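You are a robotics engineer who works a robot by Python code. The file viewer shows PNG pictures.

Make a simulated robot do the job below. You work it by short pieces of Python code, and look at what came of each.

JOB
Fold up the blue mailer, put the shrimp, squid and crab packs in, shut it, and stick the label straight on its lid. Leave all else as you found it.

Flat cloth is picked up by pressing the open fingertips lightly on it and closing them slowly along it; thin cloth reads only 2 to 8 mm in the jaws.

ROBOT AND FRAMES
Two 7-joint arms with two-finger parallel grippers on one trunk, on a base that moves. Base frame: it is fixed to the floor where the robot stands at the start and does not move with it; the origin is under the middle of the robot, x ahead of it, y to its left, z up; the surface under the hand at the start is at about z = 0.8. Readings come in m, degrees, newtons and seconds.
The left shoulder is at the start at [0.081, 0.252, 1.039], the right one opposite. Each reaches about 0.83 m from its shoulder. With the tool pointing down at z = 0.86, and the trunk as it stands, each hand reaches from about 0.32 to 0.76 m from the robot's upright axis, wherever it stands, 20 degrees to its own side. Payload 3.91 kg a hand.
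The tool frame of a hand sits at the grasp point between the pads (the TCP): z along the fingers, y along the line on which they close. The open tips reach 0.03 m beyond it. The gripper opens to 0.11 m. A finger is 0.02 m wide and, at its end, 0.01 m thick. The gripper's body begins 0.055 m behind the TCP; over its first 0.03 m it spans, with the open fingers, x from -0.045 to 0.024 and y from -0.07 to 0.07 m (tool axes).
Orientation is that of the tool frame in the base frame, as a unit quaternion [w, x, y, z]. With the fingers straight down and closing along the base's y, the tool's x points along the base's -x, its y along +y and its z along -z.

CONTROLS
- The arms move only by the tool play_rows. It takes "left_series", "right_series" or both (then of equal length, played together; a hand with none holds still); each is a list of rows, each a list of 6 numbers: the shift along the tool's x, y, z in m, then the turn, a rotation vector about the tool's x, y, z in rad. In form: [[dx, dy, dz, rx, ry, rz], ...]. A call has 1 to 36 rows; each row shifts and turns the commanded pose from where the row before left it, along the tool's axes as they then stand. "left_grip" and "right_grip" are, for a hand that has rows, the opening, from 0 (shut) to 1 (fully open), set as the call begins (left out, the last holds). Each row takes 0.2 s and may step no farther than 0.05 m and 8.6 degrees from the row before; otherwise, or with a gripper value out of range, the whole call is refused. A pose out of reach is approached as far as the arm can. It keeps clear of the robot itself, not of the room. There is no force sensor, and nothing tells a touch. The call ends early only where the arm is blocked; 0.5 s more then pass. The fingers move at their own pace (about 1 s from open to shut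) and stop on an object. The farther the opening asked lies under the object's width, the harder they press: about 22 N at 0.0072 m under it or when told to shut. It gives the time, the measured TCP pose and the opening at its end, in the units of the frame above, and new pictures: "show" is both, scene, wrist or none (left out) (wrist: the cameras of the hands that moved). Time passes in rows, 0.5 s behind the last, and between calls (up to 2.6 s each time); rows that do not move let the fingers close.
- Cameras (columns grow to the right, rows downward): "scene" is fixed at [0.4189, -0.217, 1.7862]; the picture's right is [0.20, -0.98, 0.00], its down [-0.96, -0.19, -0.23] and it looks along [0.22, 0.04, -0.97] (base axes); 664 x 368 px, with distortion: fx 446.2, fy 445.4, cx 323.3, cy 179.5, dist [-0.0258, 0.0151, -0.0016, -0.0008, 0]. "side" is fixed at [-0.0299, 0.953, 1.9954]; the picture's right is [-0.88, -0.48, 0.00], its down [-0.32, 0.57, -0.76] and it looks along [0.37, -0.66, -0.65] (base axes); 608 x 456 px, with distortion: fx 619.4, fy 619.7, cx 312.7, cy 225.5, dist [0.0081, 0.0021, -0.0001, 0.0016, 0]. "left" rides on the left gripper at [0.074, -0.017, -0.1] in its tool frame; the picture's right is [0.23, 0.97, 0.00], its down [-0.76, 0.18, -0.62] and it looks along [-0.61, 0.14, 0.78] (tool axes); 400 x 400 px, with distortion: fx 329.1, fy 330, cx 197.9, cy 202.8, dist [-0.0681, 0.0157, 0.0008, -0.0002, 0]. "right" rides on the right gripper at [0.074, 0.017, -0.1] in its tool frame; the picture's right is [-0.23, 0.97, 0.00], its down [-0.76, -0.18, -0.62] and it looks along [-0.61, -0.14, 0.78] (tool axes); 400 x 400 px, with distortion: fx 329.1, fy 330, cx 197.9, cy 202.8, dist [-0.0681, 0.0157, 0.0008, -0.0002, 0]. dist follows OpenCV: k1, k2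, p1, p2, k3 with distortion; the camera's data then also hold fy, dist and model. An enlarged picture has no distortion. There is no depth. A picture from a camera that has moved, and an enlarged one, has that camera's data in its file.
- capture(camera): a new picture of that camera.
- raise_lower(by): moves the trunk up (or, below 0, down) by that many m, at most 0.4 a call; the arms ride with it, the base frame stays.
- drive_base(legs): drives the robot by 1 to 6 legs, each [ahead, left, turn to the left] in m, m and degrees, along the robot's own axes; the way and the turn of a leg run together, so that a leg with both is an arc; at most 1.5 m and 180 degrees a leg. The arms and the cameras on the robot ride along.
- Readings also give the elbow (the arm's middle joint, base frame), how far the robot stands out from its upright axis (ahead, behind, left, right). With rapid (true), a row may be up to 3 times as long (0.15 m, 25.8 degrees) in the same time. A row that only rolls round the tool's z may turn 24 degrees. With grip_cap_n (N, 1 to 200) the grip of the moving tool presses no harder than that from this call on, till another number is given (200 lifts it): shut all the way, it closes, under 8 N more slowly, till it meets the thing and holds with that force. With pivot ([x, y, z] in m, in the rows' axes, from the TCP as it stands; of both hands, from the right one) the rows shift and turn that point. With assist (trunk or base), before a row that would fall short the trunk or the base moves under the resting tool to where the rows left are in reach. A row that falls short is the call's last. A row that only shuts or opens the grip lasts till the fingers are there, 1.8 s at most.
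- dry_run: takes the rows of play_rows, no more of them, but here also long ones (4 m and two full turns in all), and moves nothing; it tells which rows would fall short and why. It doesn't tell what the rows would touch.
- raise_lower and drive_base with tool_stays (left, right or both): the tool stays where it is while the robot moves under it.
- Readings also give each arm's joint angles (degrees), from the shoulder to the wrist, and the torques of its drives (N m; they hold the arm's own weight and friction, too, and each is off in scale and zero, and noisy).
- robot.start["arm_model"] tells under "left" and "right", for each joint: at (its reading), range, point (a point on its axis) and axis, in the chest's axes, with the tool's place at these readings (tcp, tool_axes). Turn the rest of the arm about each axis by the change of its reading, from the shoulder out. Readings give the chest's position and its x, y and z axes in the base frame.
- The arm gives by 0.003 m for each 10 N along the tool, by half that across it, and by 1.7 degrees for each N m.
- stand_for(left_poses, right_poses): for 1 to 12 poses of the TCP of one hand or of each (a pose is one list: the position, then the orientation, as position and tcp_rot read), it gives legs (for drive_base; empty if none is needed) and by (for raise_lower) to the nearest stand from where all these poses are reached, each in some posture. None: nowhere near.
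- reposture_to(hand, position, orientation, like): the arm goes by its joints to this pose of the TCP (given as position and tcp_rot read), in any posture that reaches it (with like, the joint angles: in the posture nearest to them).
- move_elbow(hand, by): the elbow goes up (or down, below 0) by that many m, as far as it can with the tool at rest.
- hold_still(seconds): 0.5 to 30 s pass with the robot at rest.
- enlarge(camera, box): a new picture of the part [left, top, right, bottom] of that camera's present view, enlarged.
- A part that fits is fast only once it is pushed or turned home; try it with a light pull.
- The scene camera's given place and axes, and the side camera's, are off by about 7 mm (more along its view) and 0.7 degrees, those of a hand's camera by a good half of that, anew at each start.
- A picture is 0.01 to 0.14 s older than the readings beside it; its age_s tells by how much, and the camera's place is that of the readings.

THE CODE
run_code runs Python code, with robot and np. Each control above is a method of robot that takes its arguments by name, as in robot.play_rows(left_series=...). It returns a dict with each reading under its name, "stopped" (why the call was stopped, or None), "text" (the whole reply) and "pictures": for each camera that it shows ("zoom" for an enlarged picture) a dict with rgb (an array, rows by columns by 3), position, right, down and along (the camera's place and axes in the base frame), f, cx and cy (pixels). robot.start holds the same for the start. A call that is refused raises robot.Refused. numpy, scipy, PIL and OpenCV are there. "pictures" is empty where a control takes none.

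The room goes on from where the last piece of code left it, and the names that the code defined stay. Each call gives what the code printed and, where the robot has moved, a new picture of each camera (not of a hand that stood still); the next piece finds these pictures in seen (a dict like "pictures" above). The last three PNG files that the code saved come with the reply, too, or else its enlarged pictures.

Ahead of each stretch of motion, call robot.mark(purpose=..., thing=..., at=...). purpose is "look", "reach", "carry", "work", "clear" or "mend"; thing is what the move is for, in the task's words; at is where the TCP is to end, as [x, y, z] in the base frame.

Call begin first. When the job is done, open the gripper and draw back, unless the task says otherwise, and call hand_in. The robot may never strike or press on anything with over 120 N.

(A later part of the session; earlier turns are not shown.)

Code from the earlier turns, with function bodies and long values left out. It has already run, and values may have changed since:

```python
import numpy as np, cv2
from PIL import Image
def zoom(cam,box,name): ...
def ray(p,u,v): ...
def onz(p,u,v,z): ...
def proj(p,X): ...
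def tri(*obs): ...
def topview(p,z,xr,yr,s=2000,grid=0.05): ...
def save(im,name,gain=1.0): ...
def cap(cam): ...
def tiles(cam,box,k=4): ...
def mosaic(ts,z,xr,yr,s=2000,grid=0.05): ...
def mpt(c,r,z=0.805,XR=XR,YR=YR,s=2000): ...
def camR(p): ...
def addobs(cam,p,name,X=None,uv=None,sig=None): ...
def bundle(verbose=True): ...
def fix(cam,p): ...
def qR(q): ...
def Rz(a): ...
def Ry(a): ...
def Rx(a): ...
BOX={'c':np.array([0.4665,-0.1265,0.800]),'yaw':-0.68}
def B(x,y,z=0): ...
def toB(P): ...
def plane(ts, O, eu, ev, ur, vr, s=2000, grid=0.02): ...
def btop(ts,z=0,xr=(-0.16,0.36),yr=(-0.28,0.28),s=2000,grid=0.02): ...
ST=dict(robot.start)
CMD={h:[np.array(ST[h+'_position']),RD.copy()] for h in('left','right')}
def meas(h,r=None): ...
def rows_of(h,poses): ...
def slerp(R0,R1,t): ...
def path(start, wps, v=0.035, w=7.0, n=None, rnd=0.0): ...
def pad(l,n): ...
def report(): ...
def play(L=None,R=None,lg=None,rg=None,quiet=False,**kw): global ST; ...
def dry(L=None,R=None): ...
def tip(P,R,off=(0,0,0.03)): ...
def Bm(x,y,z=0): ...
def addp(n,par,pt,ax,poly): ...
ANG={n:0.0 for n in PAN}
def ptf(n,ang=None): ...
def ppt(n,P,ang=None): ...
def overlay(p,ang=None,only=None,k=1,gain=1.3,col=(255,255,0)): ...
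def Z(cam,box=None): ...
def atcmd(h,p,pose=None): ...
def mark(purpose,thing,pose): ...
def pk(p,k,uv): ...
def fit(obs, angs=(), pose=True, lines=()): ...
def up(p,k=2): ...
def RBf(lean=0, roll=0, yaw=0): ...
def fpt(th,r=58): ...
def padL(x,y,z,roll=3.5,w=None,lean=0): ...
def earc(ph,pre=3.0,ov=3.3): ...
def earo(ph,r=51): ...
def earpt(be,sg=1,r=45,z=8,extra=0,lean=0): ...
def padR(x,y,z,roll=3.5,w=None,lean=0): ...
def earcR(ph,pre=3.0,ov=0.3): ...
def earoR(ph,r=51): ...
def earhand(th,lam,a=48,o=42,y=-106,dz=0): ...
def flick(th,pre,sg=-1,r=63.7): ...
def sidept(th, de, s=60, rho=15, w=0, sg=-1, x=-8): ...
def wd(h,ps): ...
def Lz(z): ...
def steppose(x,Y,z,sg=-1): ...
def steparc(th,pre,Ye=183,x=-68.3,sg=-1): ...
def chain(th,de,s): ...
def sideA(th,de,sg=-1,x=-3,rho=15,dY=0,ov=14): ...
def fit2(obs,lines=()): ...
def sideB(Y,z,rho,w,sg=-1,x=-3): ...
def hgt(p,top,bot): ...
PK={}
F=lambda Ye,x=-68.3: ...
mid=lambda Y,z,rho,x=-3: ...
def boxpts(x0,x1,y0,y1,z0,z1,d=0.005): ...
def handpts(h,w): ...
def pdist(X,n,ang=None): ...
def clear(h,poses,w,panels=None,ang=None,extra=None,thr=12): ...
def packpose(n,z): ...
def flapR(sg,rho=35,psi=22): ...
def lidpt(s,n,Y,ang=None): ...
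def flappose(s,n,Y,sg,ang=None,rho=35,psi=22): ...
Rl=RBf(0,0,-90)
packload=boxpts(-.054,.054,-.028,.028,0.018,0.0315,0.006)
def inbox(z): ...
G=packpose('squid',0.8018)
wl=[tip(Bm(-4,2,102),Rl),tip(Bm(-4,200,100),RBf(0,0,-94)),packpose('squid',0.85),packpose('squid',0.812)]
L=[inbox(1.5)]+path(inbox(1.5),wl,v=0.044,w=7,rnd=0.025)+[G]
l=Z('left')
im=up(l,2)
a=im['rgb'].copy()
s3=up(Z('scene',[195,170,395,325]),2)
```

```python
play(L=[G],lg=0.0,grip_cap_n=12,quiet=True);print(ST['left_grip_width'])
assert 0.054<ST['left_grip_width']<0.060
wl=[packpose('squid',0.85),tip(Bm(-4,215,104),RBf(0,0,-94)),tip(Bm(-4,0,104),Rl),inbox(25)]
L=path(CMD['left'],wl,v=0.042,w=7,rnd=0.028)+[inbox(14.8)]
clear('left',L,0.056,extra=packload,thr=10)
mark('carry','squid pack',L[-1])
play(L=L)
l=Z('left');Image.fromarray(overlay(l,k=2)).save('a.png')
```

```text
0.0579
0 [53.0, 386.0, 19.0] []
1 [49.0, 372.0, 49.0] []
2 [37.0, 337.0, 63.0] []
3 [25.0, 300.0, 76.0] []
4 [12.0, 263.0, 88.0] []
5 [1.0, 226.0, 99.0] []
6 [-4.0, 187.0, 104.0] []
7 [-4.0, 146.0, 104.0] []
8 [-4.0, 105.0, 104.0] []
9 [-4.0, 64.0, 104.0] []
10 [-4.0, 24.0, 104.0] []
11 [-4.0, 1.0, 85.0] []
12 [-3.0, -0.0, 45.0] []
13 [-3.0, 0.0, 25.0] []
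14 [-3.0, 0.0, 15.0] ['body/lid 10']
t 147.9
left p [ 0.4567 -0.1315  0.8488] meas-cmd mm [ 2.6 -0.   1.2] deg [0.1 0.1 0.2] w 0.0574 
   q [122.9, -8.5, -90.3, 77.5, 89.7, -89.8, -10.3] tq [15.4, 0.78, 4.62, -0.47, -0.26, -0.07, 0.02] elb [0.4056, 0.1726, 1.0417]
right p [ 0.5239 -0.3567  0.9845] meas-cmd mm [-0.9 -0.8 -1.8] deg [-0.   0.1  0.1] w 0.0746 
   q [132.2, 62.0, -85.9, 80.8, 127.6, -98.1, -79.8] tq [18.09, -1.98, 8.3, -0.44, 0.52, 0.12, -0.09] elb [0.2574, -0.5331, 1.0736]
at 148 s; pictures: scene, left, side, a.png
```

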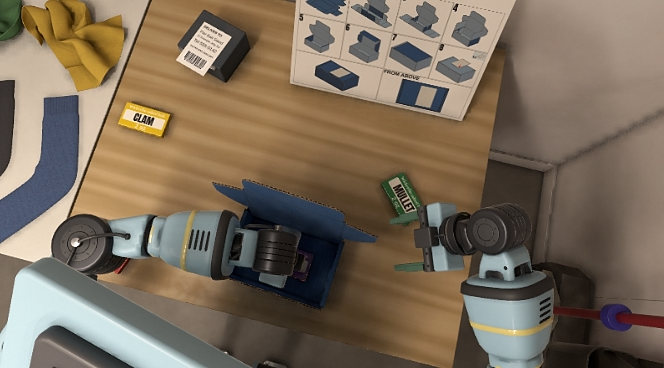

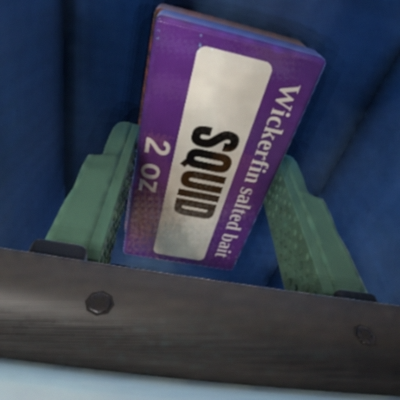

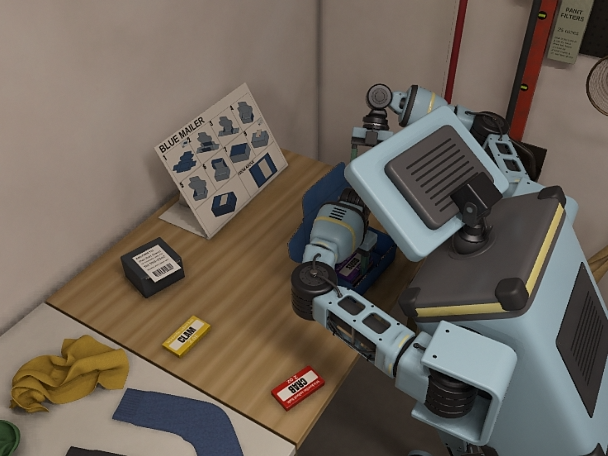

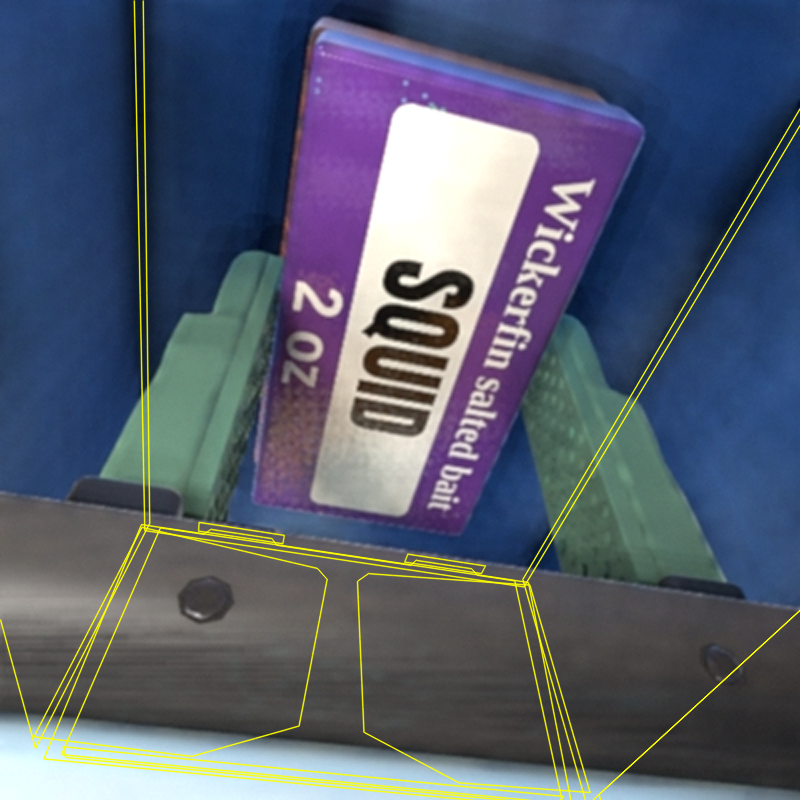

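```python
G=packpose('crab',0.8018)
wl=[tip(Bm(-4,2,102),Rl),tip(Bm(-6,140,102),RBf(0,0,-93)),packpose('crab',0.85),packpose('crab',0.812)]
L=[inbox(15.5)]+path(inbox(15.5),wl,v=0.044,w=7,rnd=0.025)+[G]
clear('left',L[:10],0.074,thr=8);print(wd('left',L))
mark('reach','crab pack',G)
play(L=L,lg=0.074/0.11)
l=Z('left');im=up(l,2);a=im['rgb'].copy()
cv2.polylines(a,[np.round(proj(im,PK['crab'])).astype(np.int32)],True,(255,255,0),1);save(a,'a.png')
s3=up(Z('scene',[195,170,395,325]),2);Image.fromarray(overlay(s3,gain=1.7,only=['front','back','lid','flL','flR','tuck','base'])).save('b.png')
```

```text
0 [-3.0, 0.0, 15.0] []
1 [-3.0, 0.0, 36.0] []
2 [-4.0, 1.0, 76.0] []
3 [-4.0, 18.0, 101.0] []
4 [-5.0, 58.0, 102.0] []
5 [-5.0, 98.0, 102.0] []
6 [-8.0, 138.0, 101.0] []
7 [-21.0, 176.0, 94.0] []
8 [-36.0, 213.0, 85.0] []
9 [-51.0, 249.0, 77.0] []
[0.535 0.535 0.537 0.529 0.506 0.485 0.463 0.436 0.408 0.382 0.359 0.34  0.324 0.316 0.316 0.316]
t 151.7
left p [0.3948 0.2603 0.83  ] meas-cmd mm [-1.9  2.1 -1.8] deg [0.3 0.  0.1] w 0.0737 
   q [117.8, 63.1, -87.2, 132.2, 86.4, -90.1, -41.6] tq [12.03, 1.86, 5.39, -0.06, -0.09, 0.22, 0.1] elb [0.2559, 0.5354, 1.022]
right p [ 0.5238 -0.3567  0.9846] meas-cmd mm [-1.  -0.8 -1.7] deg [-0.   0.1  0.1] w 0.0746 
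   q [133.2, 62.0, -86.3, 80.8, 127.9, -98.4, -79.6] tq [18.41, -3.0, 8.18, -0.38, 0.54, 0.15, -0.1] elb [0.2607, -0.5306, 1.0686]
at 152 s; pictures: scene, left, side, a.png, b.png
```

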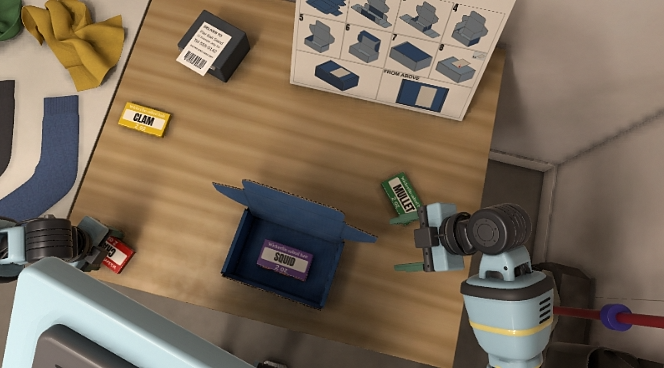

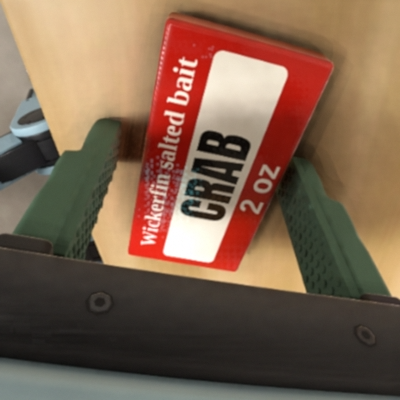

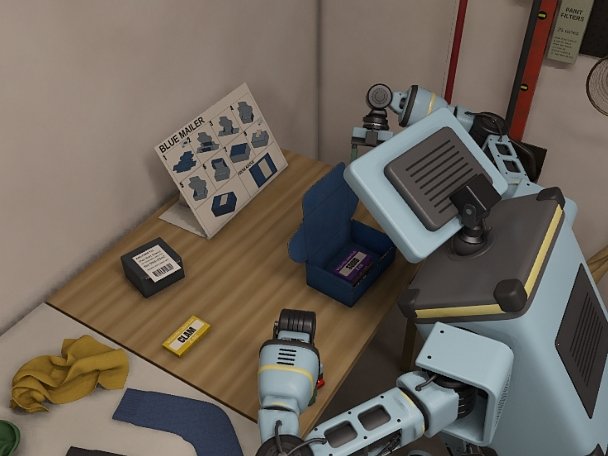

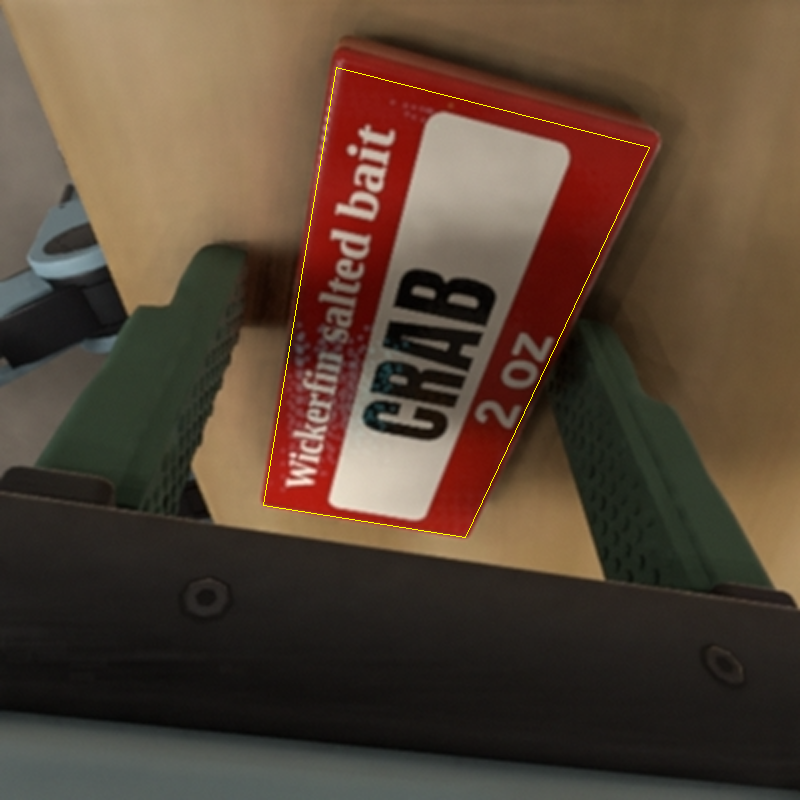

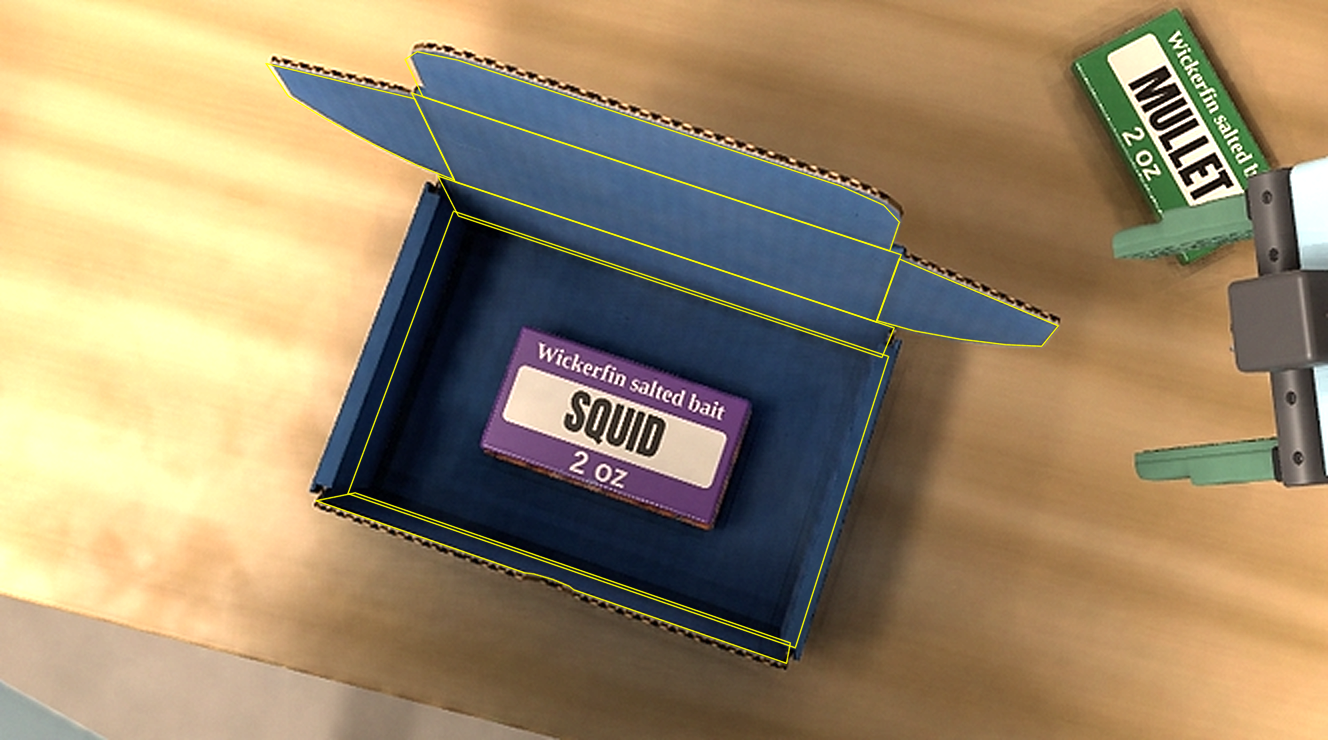

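```python
play(L=[G],lg=0.0,grip_cap_n=12,quiet=True);print(ST['left_grip_width'])
assert 0.054<ST['left_grip_width']<0.060
wl=[packpose('crab',0.85),tip(Bm(-30,200,104),RBf(0,0,-95)),tip(Bm(-4,70,106),Rl),tip(Bm(-3,0,102),Rl),inbox(39)]
L=path(CMD['left'],wl,v=0.042,w=7,rnd=0.028)+[inbox(28.8)]
clear('left',L,0.056,extra=packload,thr=10)
mark('carry','crab pack',L[-1])
play(L=L)
l=Z('left');Image.fromarray(overlay(l,k=2)).save('a.png')
```

```text
0.0576
0 [-105.0, 381.0, 19.0] []
1 [-99.0, 368.0, 48.0] []
2 [-86.0, 335.0, 62.0] []
3 [-71.0, 300.0, 73.0] []
4 [-57.0, 264.0, 84.0] []
5 [-42.0, 229.0, 95.0] []
6 [-29.0, 193.0, 103.0] []
7 [-21.0, 154.0, 105.0] []
8 [-13.0, 115.0, 105.0] []
9 [-6.0, 76.0, 106.0] []
10 [-4.0, 36.0, 104.0] []
11 [-3.0, 6.0, 93.0] []
12 [-3.0, -0.0, 59.0] []
13 [-3.0, 0.0, 39.0] []
14 [-3.0, 0.0, 29.0] []
t 156.3
left p [ 0.4564 -0.1312  0.8622] meas-cmd mm [2.3 0.3 0.6] deg [-0.2  0.  -0.1] w 0.0576 
   q [124.4, -8.3, -89.5, 77.7, 90.9, -90.5, -10.6] tq [15.88, 1.58, 4.68, 0.12, -0.19, 0.26, 0.14] elb [0.4076, 0.1756, 1.0492]
right p [ 0.5237 -0.3565  0.9848] meas-cmd mm [-1.1 -0.6 -1.5] deg [-0.   0.1  0.1] w 0.0746 
   q [132.6, 62.0, -86.6, 80.8, 127.8, -97.9, -80.0] tq [17.92, -2.64, 8.1, -0.13, 0.49, 0.16, -0.11] elb [0.2599, -0.5331, 1.0722]
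at 156 s; pictures: scene, left, side, a.png
```

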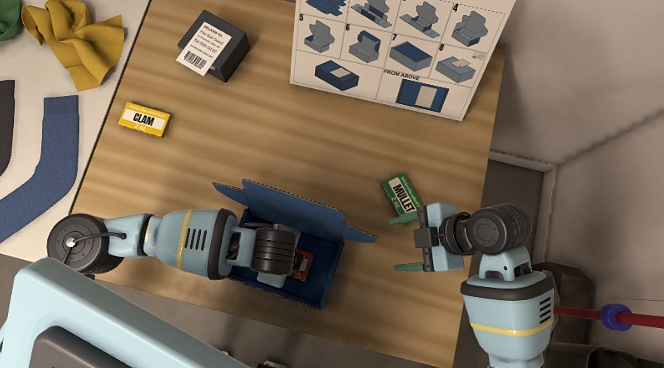

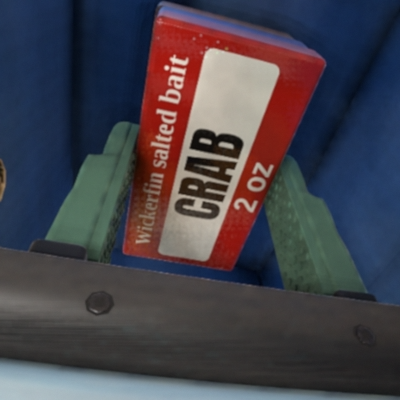

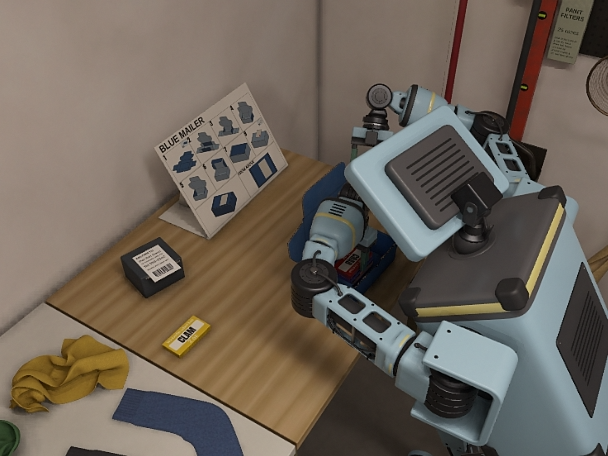

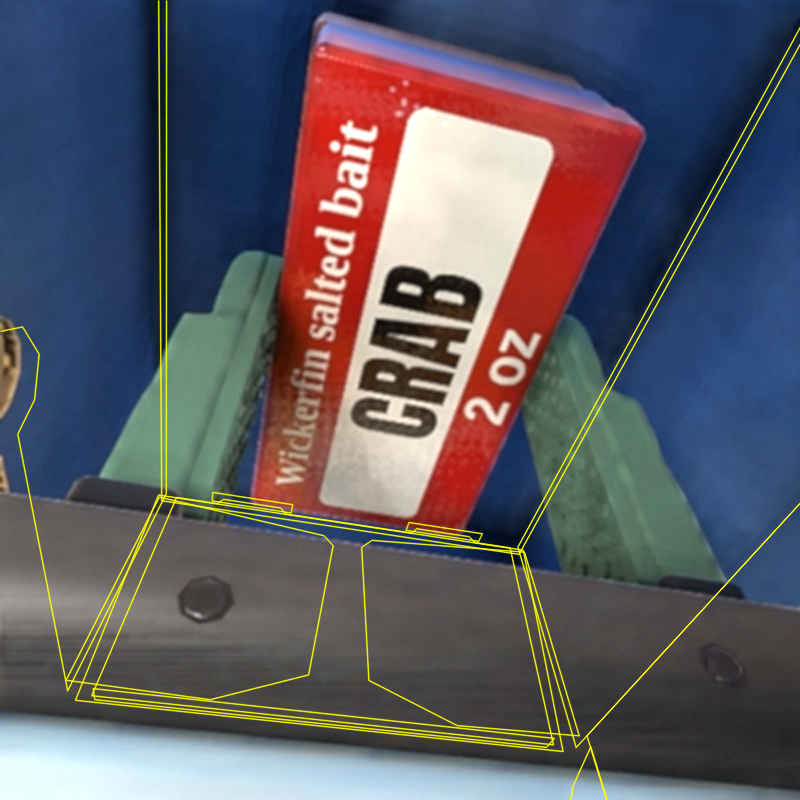

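```python
S0=92
WL=flappose(S0,-20,176,1)
wl=[tip(Bm(-4,2,104),Rl),tip(Bm(-6,110,125),flapR(1,12,3))]
L1=[inbox(29.5)]+path(inbox(29.5),wl,v=0.04,w=7,rnd=0.025)
L2=path(L1[-1],[tip(Bm(15,195,150),flapR(1,28,12)),WL,flappose(S0,-19,161,1)],v=0.035,w=7,rnd=0.012)
R2=path(CMD['right'],[flappose(S0,-20,176,-1),flappose(S0,-19,161,-1)],v=0.01,n=4)
R2=[CMD['right']]*(len(L2)-4)+R2
clear('left',L1,0.074,thr=10);clear('left',L2,0.0,thr=10);clear('left',L2[:4],0.04,thr=10);clear('right',R2,0.0,thr=10)
clear('right',[CMD['right']],0.03,thr=30)
print(wd('left',L1+L2),wd('right',R2));dry(L=L1+L2)
```

```text
0 [-3.0, 0.0, 29.0] []
1 [-3.0, 1.0, 49.0] []
2 [-4.0, 2.0, 86.0] []
3 [-4.0, 22.0, 107.0] []
4 [-5.0, 57.0, 114.0] []
5 [-6.0, 92.0, 121.0] []
6 [-6.0, 110.0, 125.0] []
0 [-2.0, 124.0, 129.0] []
1 [5.0, 153.0, 138.0] []
2 [12.0, 182.0, 146.0] []
3 [33.0, 193.0, 152.0] []
4 [65.0, 190.0, 155.0] []
5 [94.0, 185.0, 158.0] []
6 [97.0, 172.0, 158.0] ['f+/flL 9', 'f-/flL 3']
0 [-2.0, 124.0, 129.0] []
1 [5.0, 153.0, 138.0] []
2 [12.0, 182.0, 146.0] []
3 [33.0, 193.0, 152.0] []
0 [86.0, -199.0, 159.0] []
1 [86.0, -199.0, 159.0] []
2 [86.0, -199.0, 159.0] []
3 [90.0, -195.0, 159.0] []
4 [98.0, -188.0, 158.0] []
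5 [98.0, -177.0, 158.0] ['f+/flR 9']
6 [97.0, -172.0, 158.0] ['f+/flR 3', 'f-/flR 9']
0 [86.0, -199.0, 159.0] ['f-/flR 25']
[0.535 0.536 0.538 0.524 0.497 0.474 0.464 0.461 0.46  0.465 0.491 0.531 0.569 0.574] [0.527 0.527 0.527 0.529 0.534 0.532 0.53 ]
every row is in reach
at 156 s; pictures: scene, side
```

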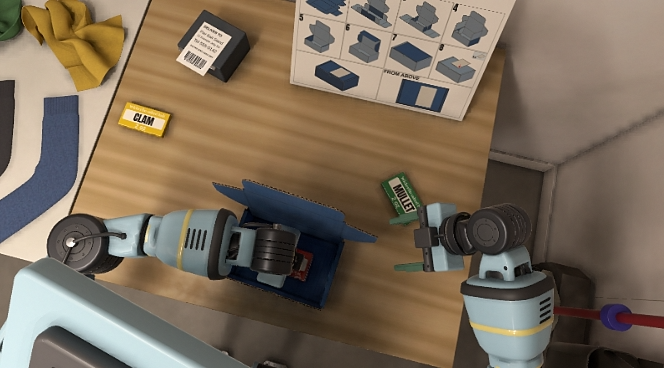

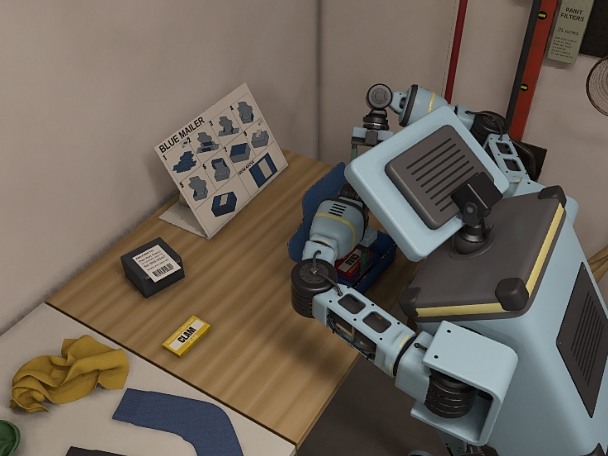

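```python
mark('clear','crab pack',L1[-1])
play(L=L1,lg=0.074/0.11,grip_cap_n=200,quiet=True)
mark('reach','side flaps of the lid',L2[-1])
play(L=L2,R=R2,lg=0,rg=0,grip_cap_n=200)
l=Z('left');r=Z('right')
Image.fromarray(np.hstack([overlay(l,k=2,only=['flL','lid','tuck','rollL']),overlay(r,k=2,only=['flR','lid','tuck','rollR'])])).save('a.png')
sa=Z('scene',[190,160,250,205]);sb=Z('scene',[350,215,410,260])
Image.fromarray(np.hstack([overlay(sa,only=['flL']),overlay(sb,only=['flR'])])).save('b.png')
s3=up(Z('scene',[195,170,395,325]),2);Image.fromarray(overlay(s3,gain=1.7,only=['front','back','lid','flL','flR','tuck','base'])).save('c.png')
```

```text
t 160.2
left p [0.5826 0.045  0.9843] meas-cmd mm [ 0.8  2.  -1. ] deg [0.1 0.1 0.2] w 0.0001 
   q [121.5, 17.1, -66.4, 64.0, 111.7, -97.5, -65.7] tq [20.87, 1.48, 5.16, 1.64, 0.21, 0.52, 0.09] elb [0.4087, 0.3236, 1.0412]
right p [ 0.5379 -0.3304  0.9833] meas-cmd mm [-0.9 -0.  -2. ] deg [-0.   0.1  0.1] w 0.0002 
   q [132.3, 58.2, -86.3, 79.4, 127.6, -96.3, -78.2] tq [19.03, -1.32, 8.29, 0.02, 0.59, 0.21, -0.12] elb [0.2818, -0.519, 1.0711]
at 160 s; pictures: scene, right, left, side, a.png, b.png, c.png
```

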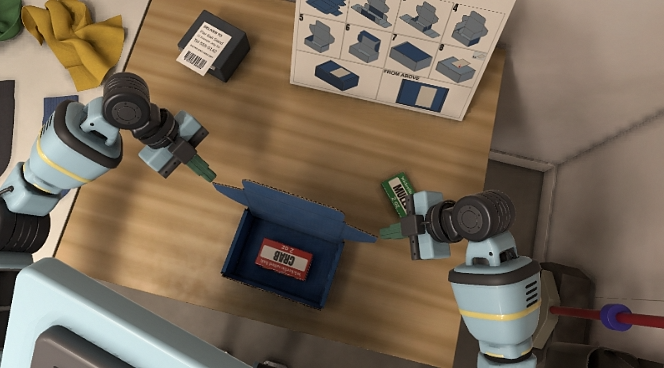

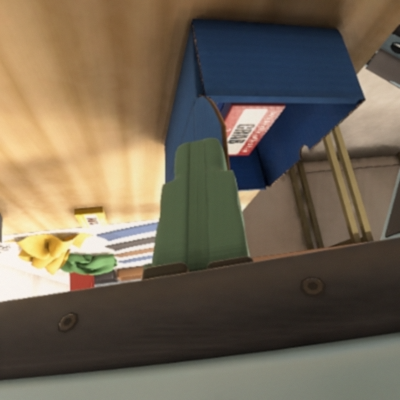

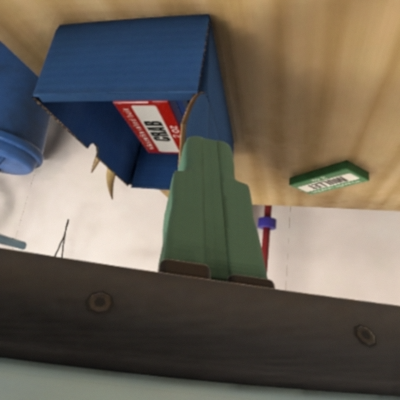

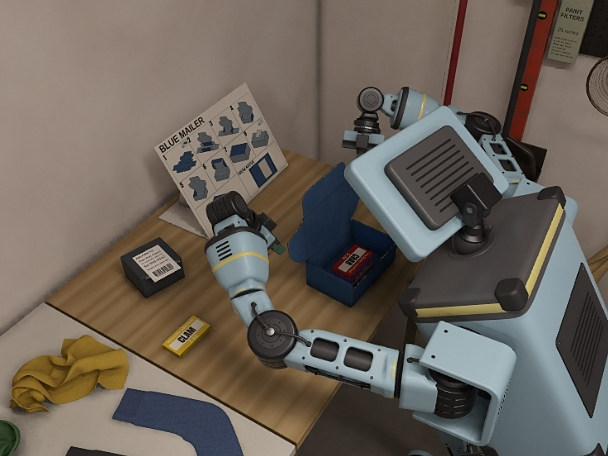

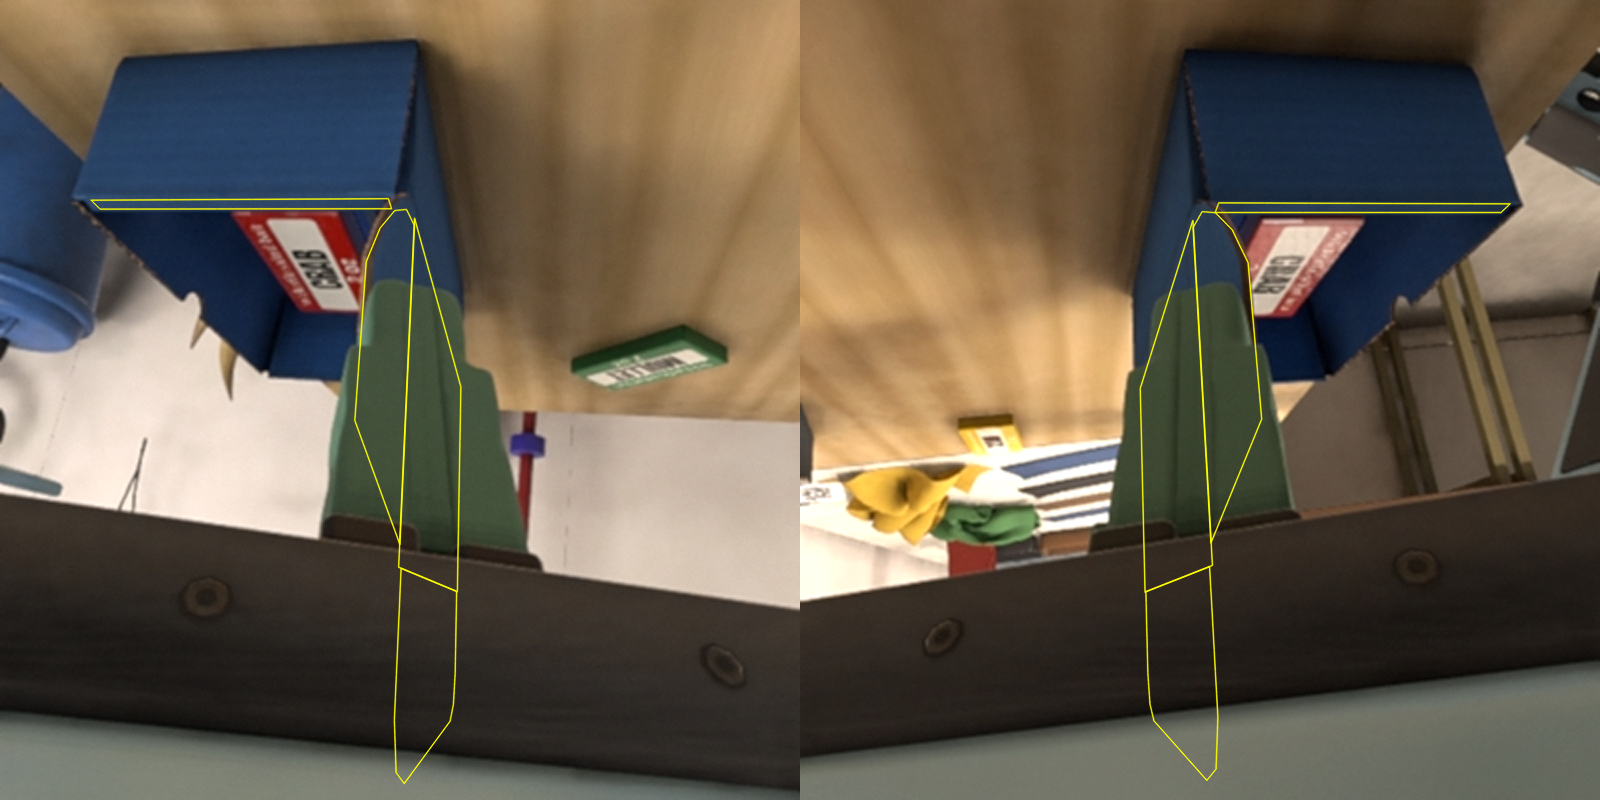

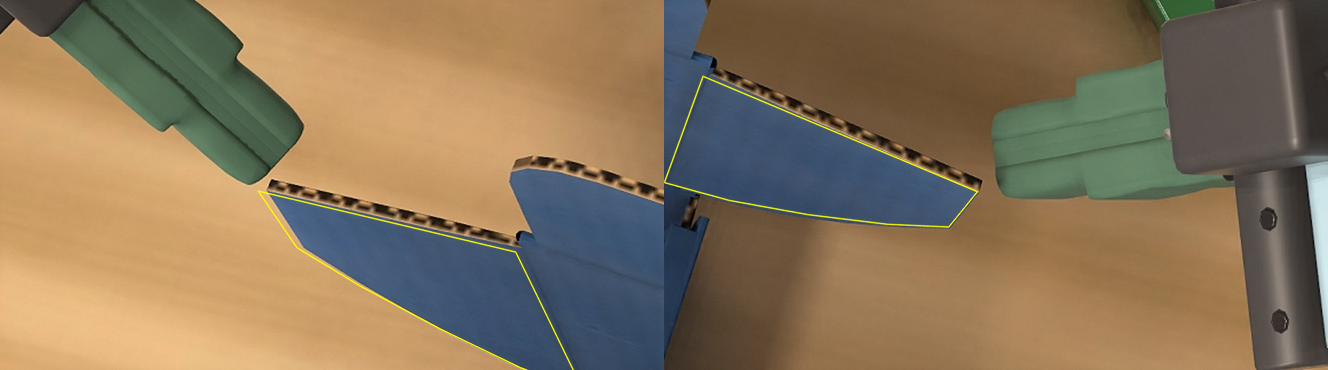

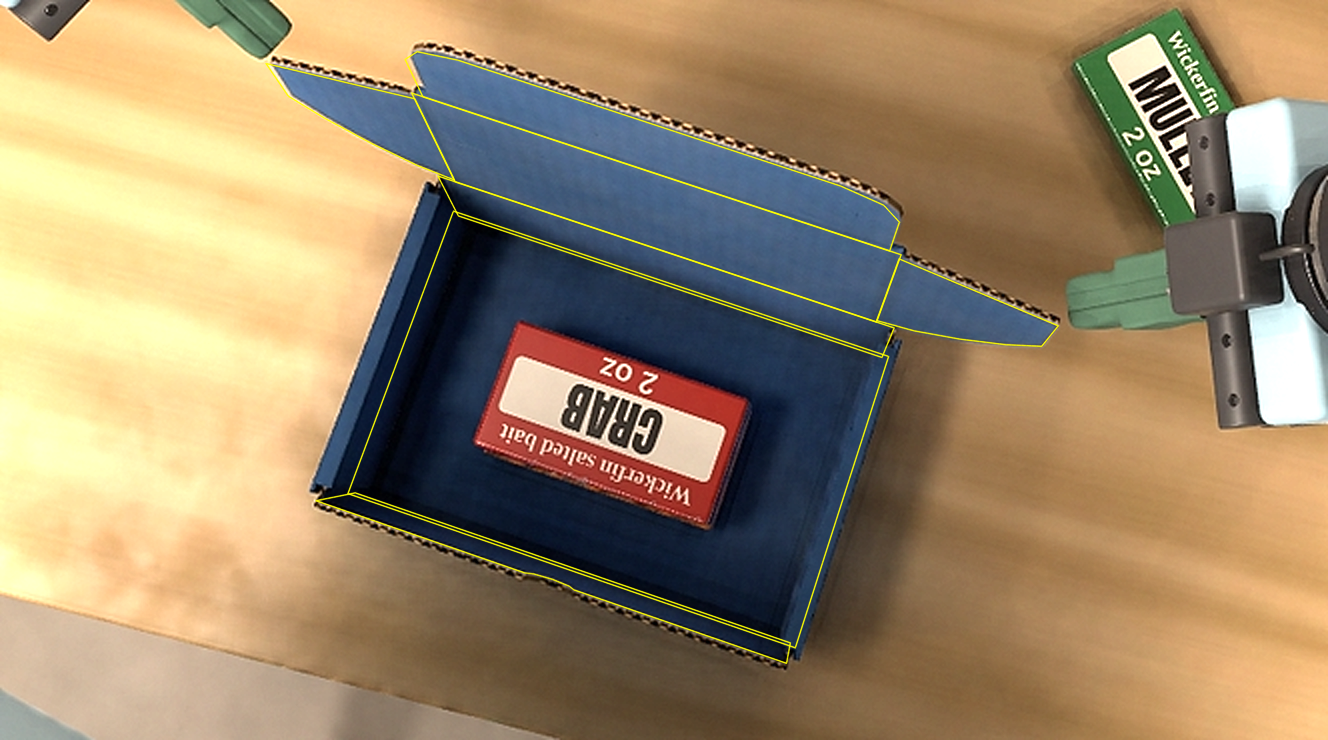

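```python
def tolid(P,ang=None):
    O,U,V,W=ppt('lid',np.array([[144.3,0,-1.35],[1144.3,0,-1.35],[144.3,1000,-1.35],[144.3,0,998.65]]),ang)
    d=(np.array(P)-O)*1000;return np.round([d@(U-O),d@(W-O),d@(V-O)],1)
zf=lidpt(S0,-12,160)[2];zt=lidpt(104.7,-1.35,160)[2]
print('L finger',[tolid(onz(sa,*uv,zf)) for uv in ((302,135),(279,160),(256,181))],'tip',tolid(onz(sa,271,181,zt)),tolid(onz(sa,267,191,zt)))
print('R finger',[tolid(onz(sb,*uv,zf)) for uv in ((329,120),(330,153),(334,186))],'tip',tolid(onz(sb,318,180,zt)),tolid(onz(sb,316,190,zt)))
for h,sg in (('left',1),('right',-1)):
    P,R=meas(h);print(h,[tolid(P+R@np.array([-0.01,sg*y,0.03])) for y in (0.009,0,-0.009)])
```

```text
L finger [array([ 92.5, -17.3, 163. ]), array([ 91.8, -10.1, 165.8]), array([ 91.3,  -3.7, 169. ])] tip [104.7  -1.7 161.5] [104.5   0.7 161.5]
R finger [array([  92.6,  -18.3, -163.5]), array([  91.9,  -11.2, -165.9]), array([  91.3,   -4.4, -168.9])] tip [ 104.7   -1.4 -163.9] [ 104.5    0.8 -164.1]
left [array([ 91. , -19.7, 163.1]), array([ 90.3, -11.4, 166.4]), array([ 89.6,  -3.1, 169.8])]
right [array([  89.9,  -18.2, -161.1]), array([  89.2,   -9.9, -164.5]), array([  88.5,   -1.6, -167.9])]
at 160 s; pictures: none, as the robot has not moved
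```

```python
def A_(**k): a=dict(ANG);a.update(k);return a
FW=65.4;DY={1:-1.2-1.45,-1:+1.2-1.45}
def fc(n,Y,sg,ang,s=S0):   # centre of the fingertips' inner edge
    return tip(lidpt(s,n,sg*(Y+DY[sg]),ang),flapR(sg),(-0.010,0,0.03))
def fbeta(b,back,lid,sg,s=S0,d=58,dY=0):
    t=np.radians(b);ang=A_(back=back,lid=lid)
    if b<=68: n,Y=FW*np.sin(t)-1.35*np.cos(t),97.3+FW*np.cos(t)+1.35*np.sin(t)
    else: n,Y=d*np.sin(t)-1.35*np.cos(t)+7.5*0.927,97.3+d*np.cos(t)+1.35*np.sin(t)+7.5*0.375
    return fc(n,Y+dY,sg,ang,s)
F1={sg:[fc(-6,162.4,sg,ANG),fc(3,162.0,sg,ANG),fbeta(9,85.7,0.7,sg,dY=-0.8),fbeta(19,87,1.5,sg,dY=-1),fbeta(30,88,2,sg,dY=-1)] for sg in (1,-1)}
print([tolid(P+R@np.array([-0.01,0,0.03])).tolist() for P,R in F1[1]])
mark('work','side flaps of the lid',F1[1][-1])
play(L=F1[1],R=F1[-1])
a1=A_(back=88,lid=2,flL=30,flR=30)
sa=Z('scene',[195,165,275,225]);sb=Z('scene',[325,215,405,275])
Image.fromarray(np.hstack([overlay(sa,a1,only=['flL','lid']),overlay(sb,a1,only=['flR','lid'])])).save('b.png')
```

```text
[[92.0, -6.0, 159.8], [92.0, 3.0, 159.4], [91.7, 12.2, 158.7], [90.5, 28.4, 155.9], [88.8, 43.5, 151.0]]
t 161.6
left p [0.5269 0.0399 0.9881] meas-cmd mm [0.5 4.  0.5] deg [0.4 0.1 0.4] w 0.0001 
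   q [119.9, 23.2, -65.9, 82.3, 113.3, -93.3, -54.4] tq [19.0, -2.42, 6.82, 1.02, 0.84, 1.61, 0.03] elb [0.3999, 0.3588, 1.0333]
right p [ 0.4842 -0.3166  0.9889] meas-cmd mm [-2.  -3.4  1.3] deg [-0.3  0.   0. ] w 0.0002 
   q [132.4, 65.9, -84.1, 95.0, 128.6, -93.2, -70.5] tq [15.09, -4.92, 8.25, 0.91, 1.14, 1.17, -0.03] elb [0.2416, -0.5444, 1.0683]
at 162 s; pictures: scene, right, left, side, b.png
```

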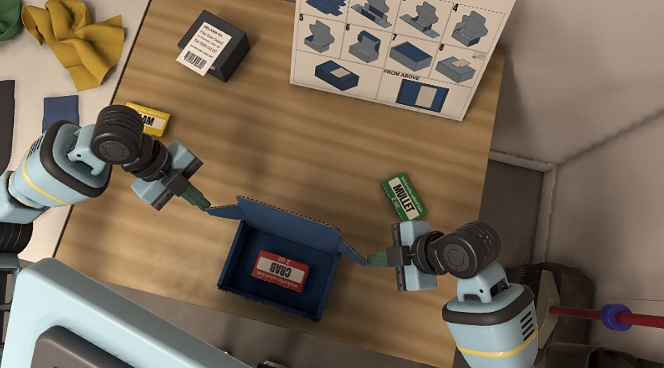

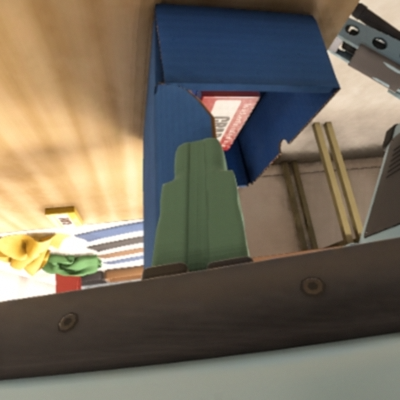

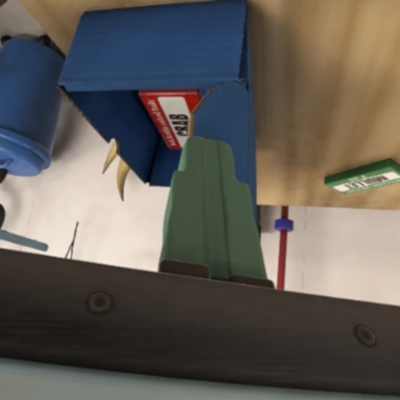

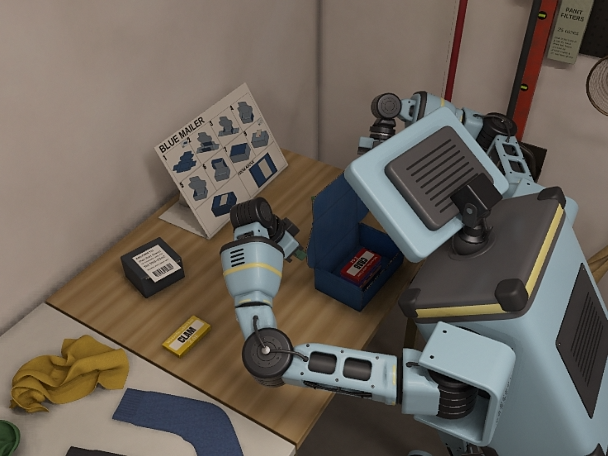

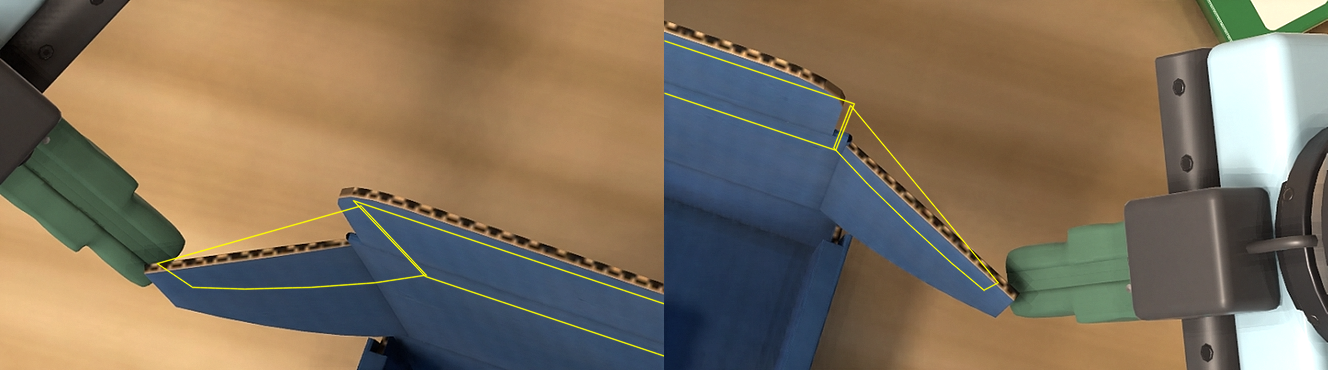

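```python
s3=up(Z('scene',[195,180,395,335]),2);save(s3['rgb'],'a.png',1.7)
d3=up(Z('side',[290,170,430,320]),2);save(d3['rgb'],'b.png',2.2)
l=up(Z('left'),2);r=up(Z('right'),2);save(np.hstack([l['rgb'],r['rgb']]),'c.png',1.5)
```

```text
at 162 s; pictures: a.png, b.png, c.png
```

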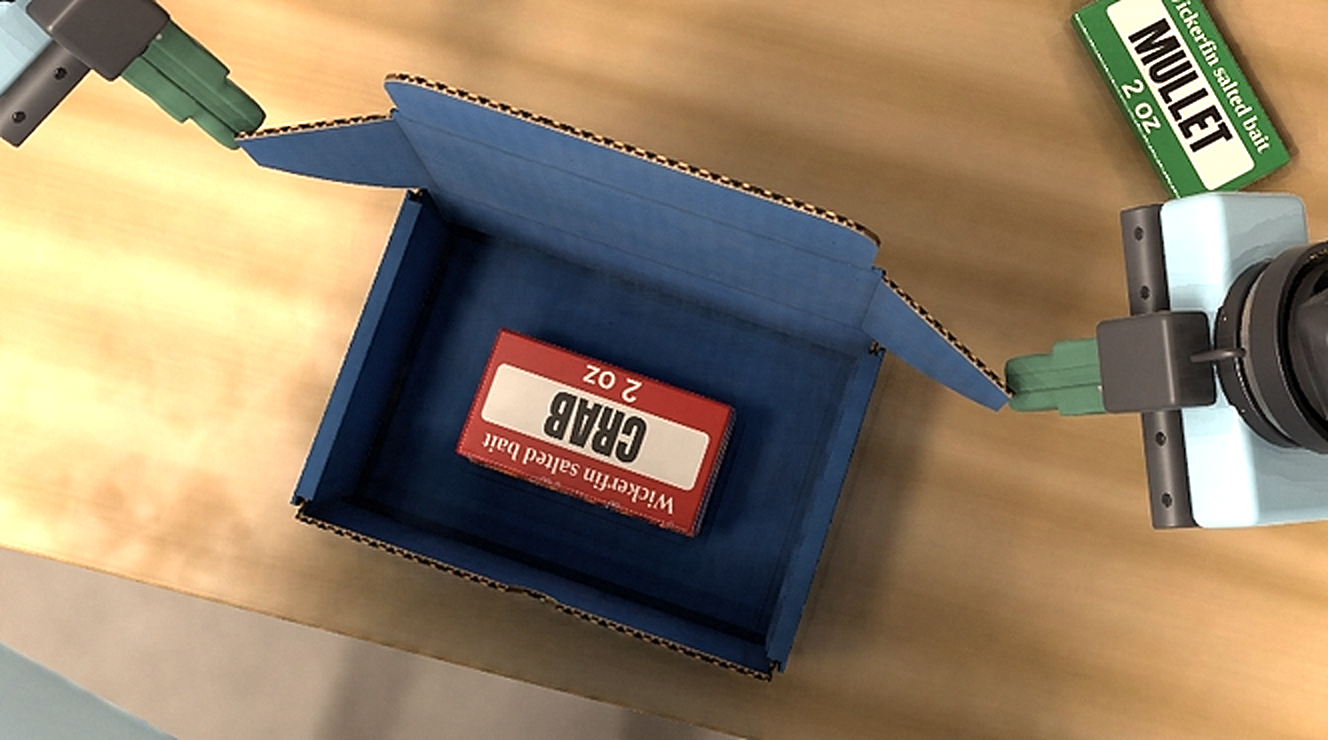

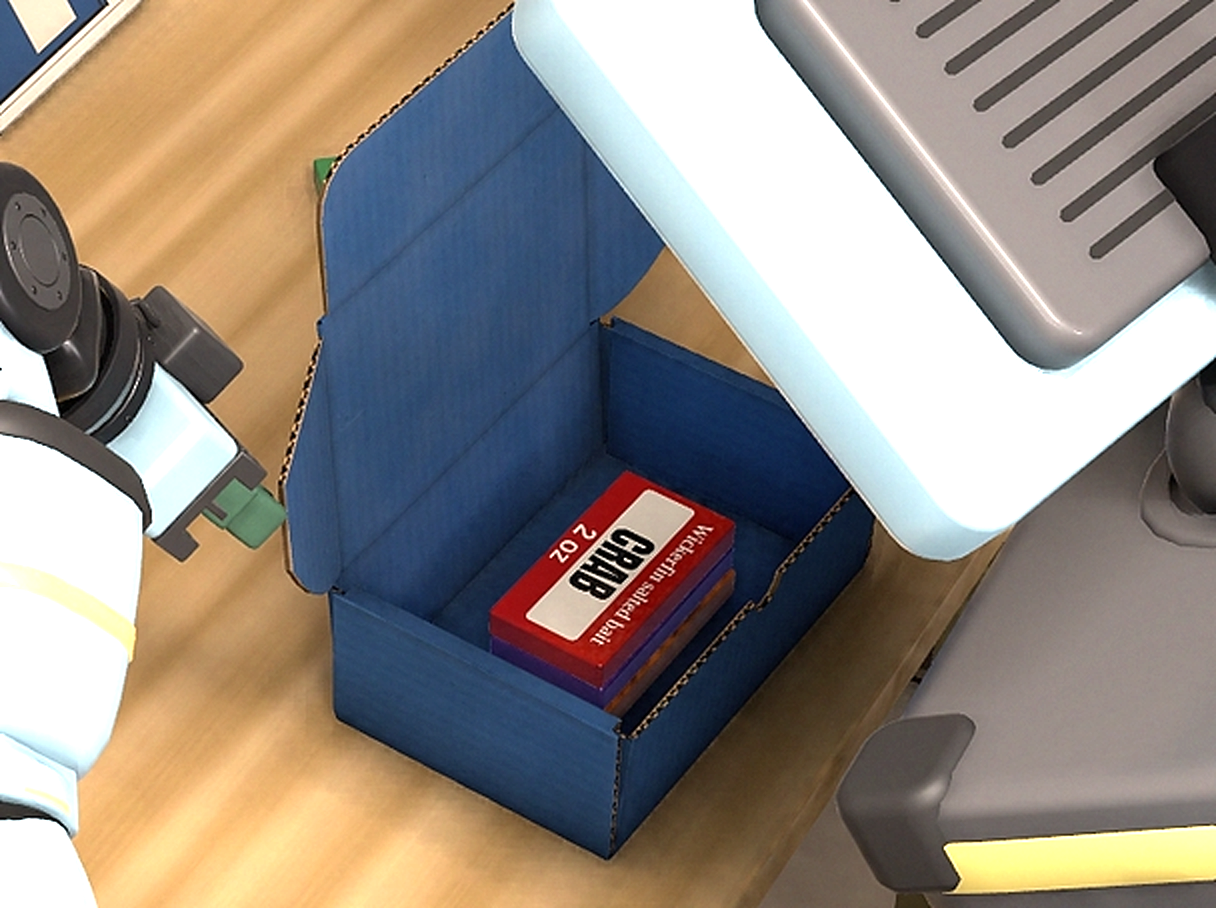

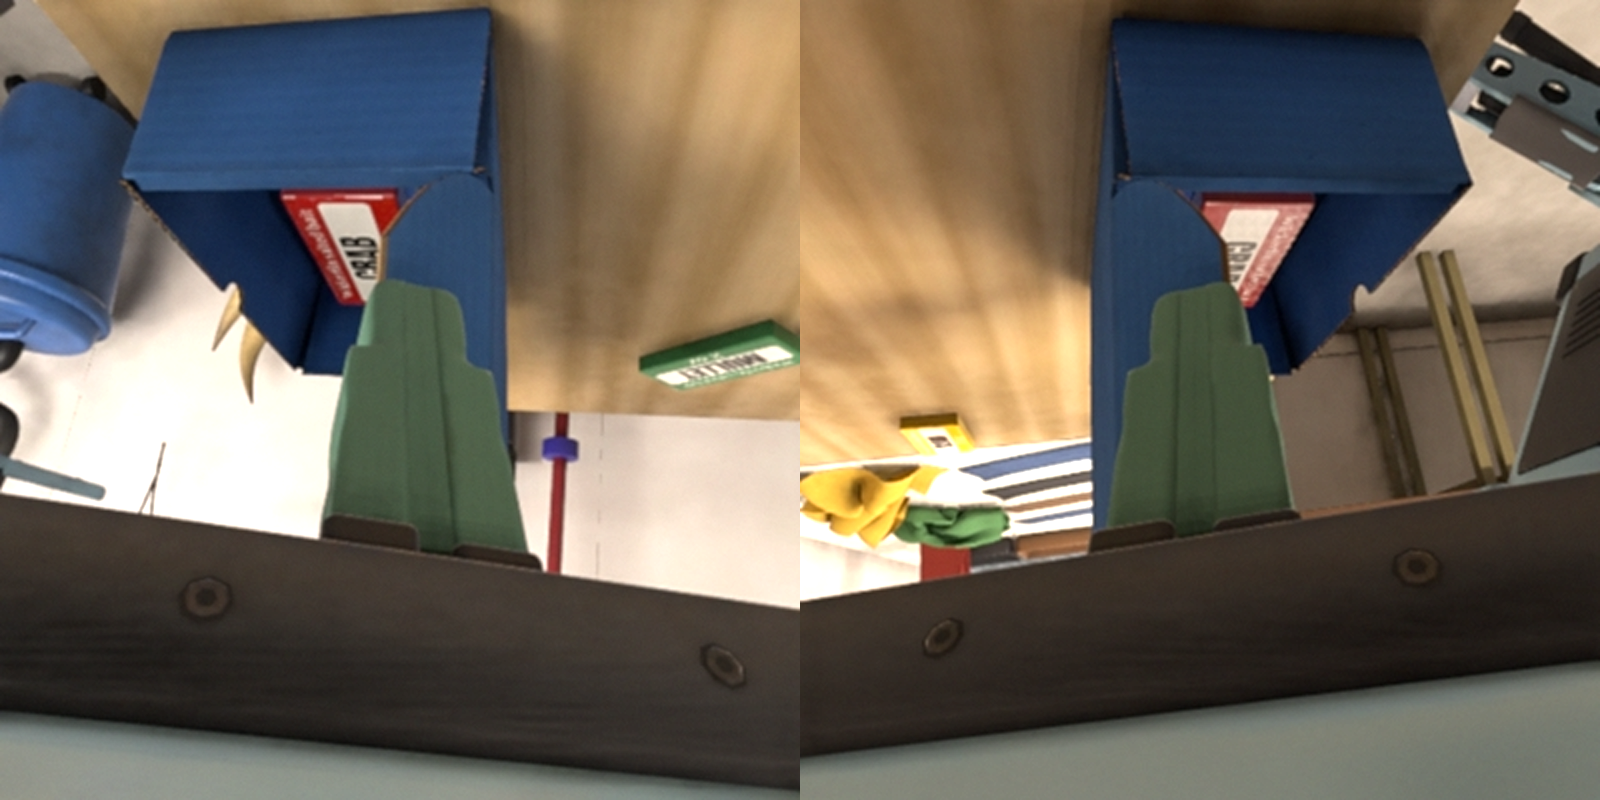

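```python
BOX0={'c':BOX['c'].copy(),'yaw':BOX['yaw']}
ANG['flL']=ANG['flR']=25
obs=[(s3,(298,514),'front',(-143.5,105.5,-1.35)),(s3,(770,680),'front',(-143.5,-105.5,-1.35)),(s3,(238,138),'flL',(249,162.7,-1.35)),(s3,(1009,399),'flR',(249,-162.7,-1.35)),
(s3,(390,117),'flL',(272,97.3,-1.35)),(s3,(884,277),'flR',(272,-97.3,-1.35)),(s3,(418,193),'back',(144.3,105.5,-1.35)),(s3,(876,349),'back',(144.3,-105.5,-1.35)),
(d3,(608,857),'outL',(-70.5,108.3,-2.7)),(d3,(337,719),'outL',(70.5,108.3,-2.7)),(d3,(618,735),'outL',(-70.5,184.3,-1.35)),(d3,(331,592),'outL',(70.5,184.3,-2.7)),(d3,(281,487),'flL',(249,162.7,-1.35)),(d3,(320,342),'flL',(272,97.3,-1.35))]
fit(obs,('front','back','lid','flL','flR'))
print(toB(BOX0['c'])*1000)
Image.fromarray(overlay(s3,gain=1.7,only=['front','back','lid','flL','flR','tuck','base','rollL','rollR'])).save('a.png')
Image.fromarray(overlay(d3,gain=2.0,only=['front','back','lid','flL','flR','tuck','outL'])).save('b.png')
for h,sg in (('left',1),('right',-1)):
    P,R=meas(h);print(h,[tolid(P+R@np.array([-0.01,sg*y,0.03])) for y in (0.009,0,-0.009)], 'tip',tolid(ppt('flL' if sg>0 else 'flR',(236,sg*162.7,-2.7))))
sc=Z('scene');print([np.round(onz(s3,*uv,0.8),3) for uv in ((0,547),(300,622),(740,737))])
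```

```text
box [ 0.432  -0.1308  0.8028] -6.43 {'front': np.float64(85.9), 'back': np.float64(89.9), 'lid': np.float64(-6.8), 'flL': np.float64(19.8), 'flR': np.float64(21.7)} res [-0.6  0.2  0.1  0.6 -0.1 -0.   0.2  2.   0.6 -0.3 -0.6  0.   0.6 -1.4 -0.2 -0.3  0.9 -0.  -0.7  0.5  0.   0.8  0.2  0.1 -1.   0.9 -1.   1.9  0.1
  0.7 -0.3  0.  -0.2 -0.5  0.2 -0.4 -0.2 -1.2  1.  -0.3 -1.8  1.6]
[25.0909  1.7668  0.    ]
left [array([ 92.2,   6.3, 153.4]), array([ 91.2,  14.6, 156.8]), array([ 90.3,  22.9, 160.1])] tip [ 91.7  20.9 159.3]
right [array([  92.7,    8.9, -152. ]), array([  91.7,   17.2, -155.4]), array([  90.7,   25.5, -158.7])] tip [  91.7   22.9 -158.6]
[array([0.325, 0.128, 0.8  ]), array([ 0.321, -0.014,  0.8  ]), array([ 0.313, -0.22 ,  0.8  ])]
at 162 s; pictures: a.png, b.png
```

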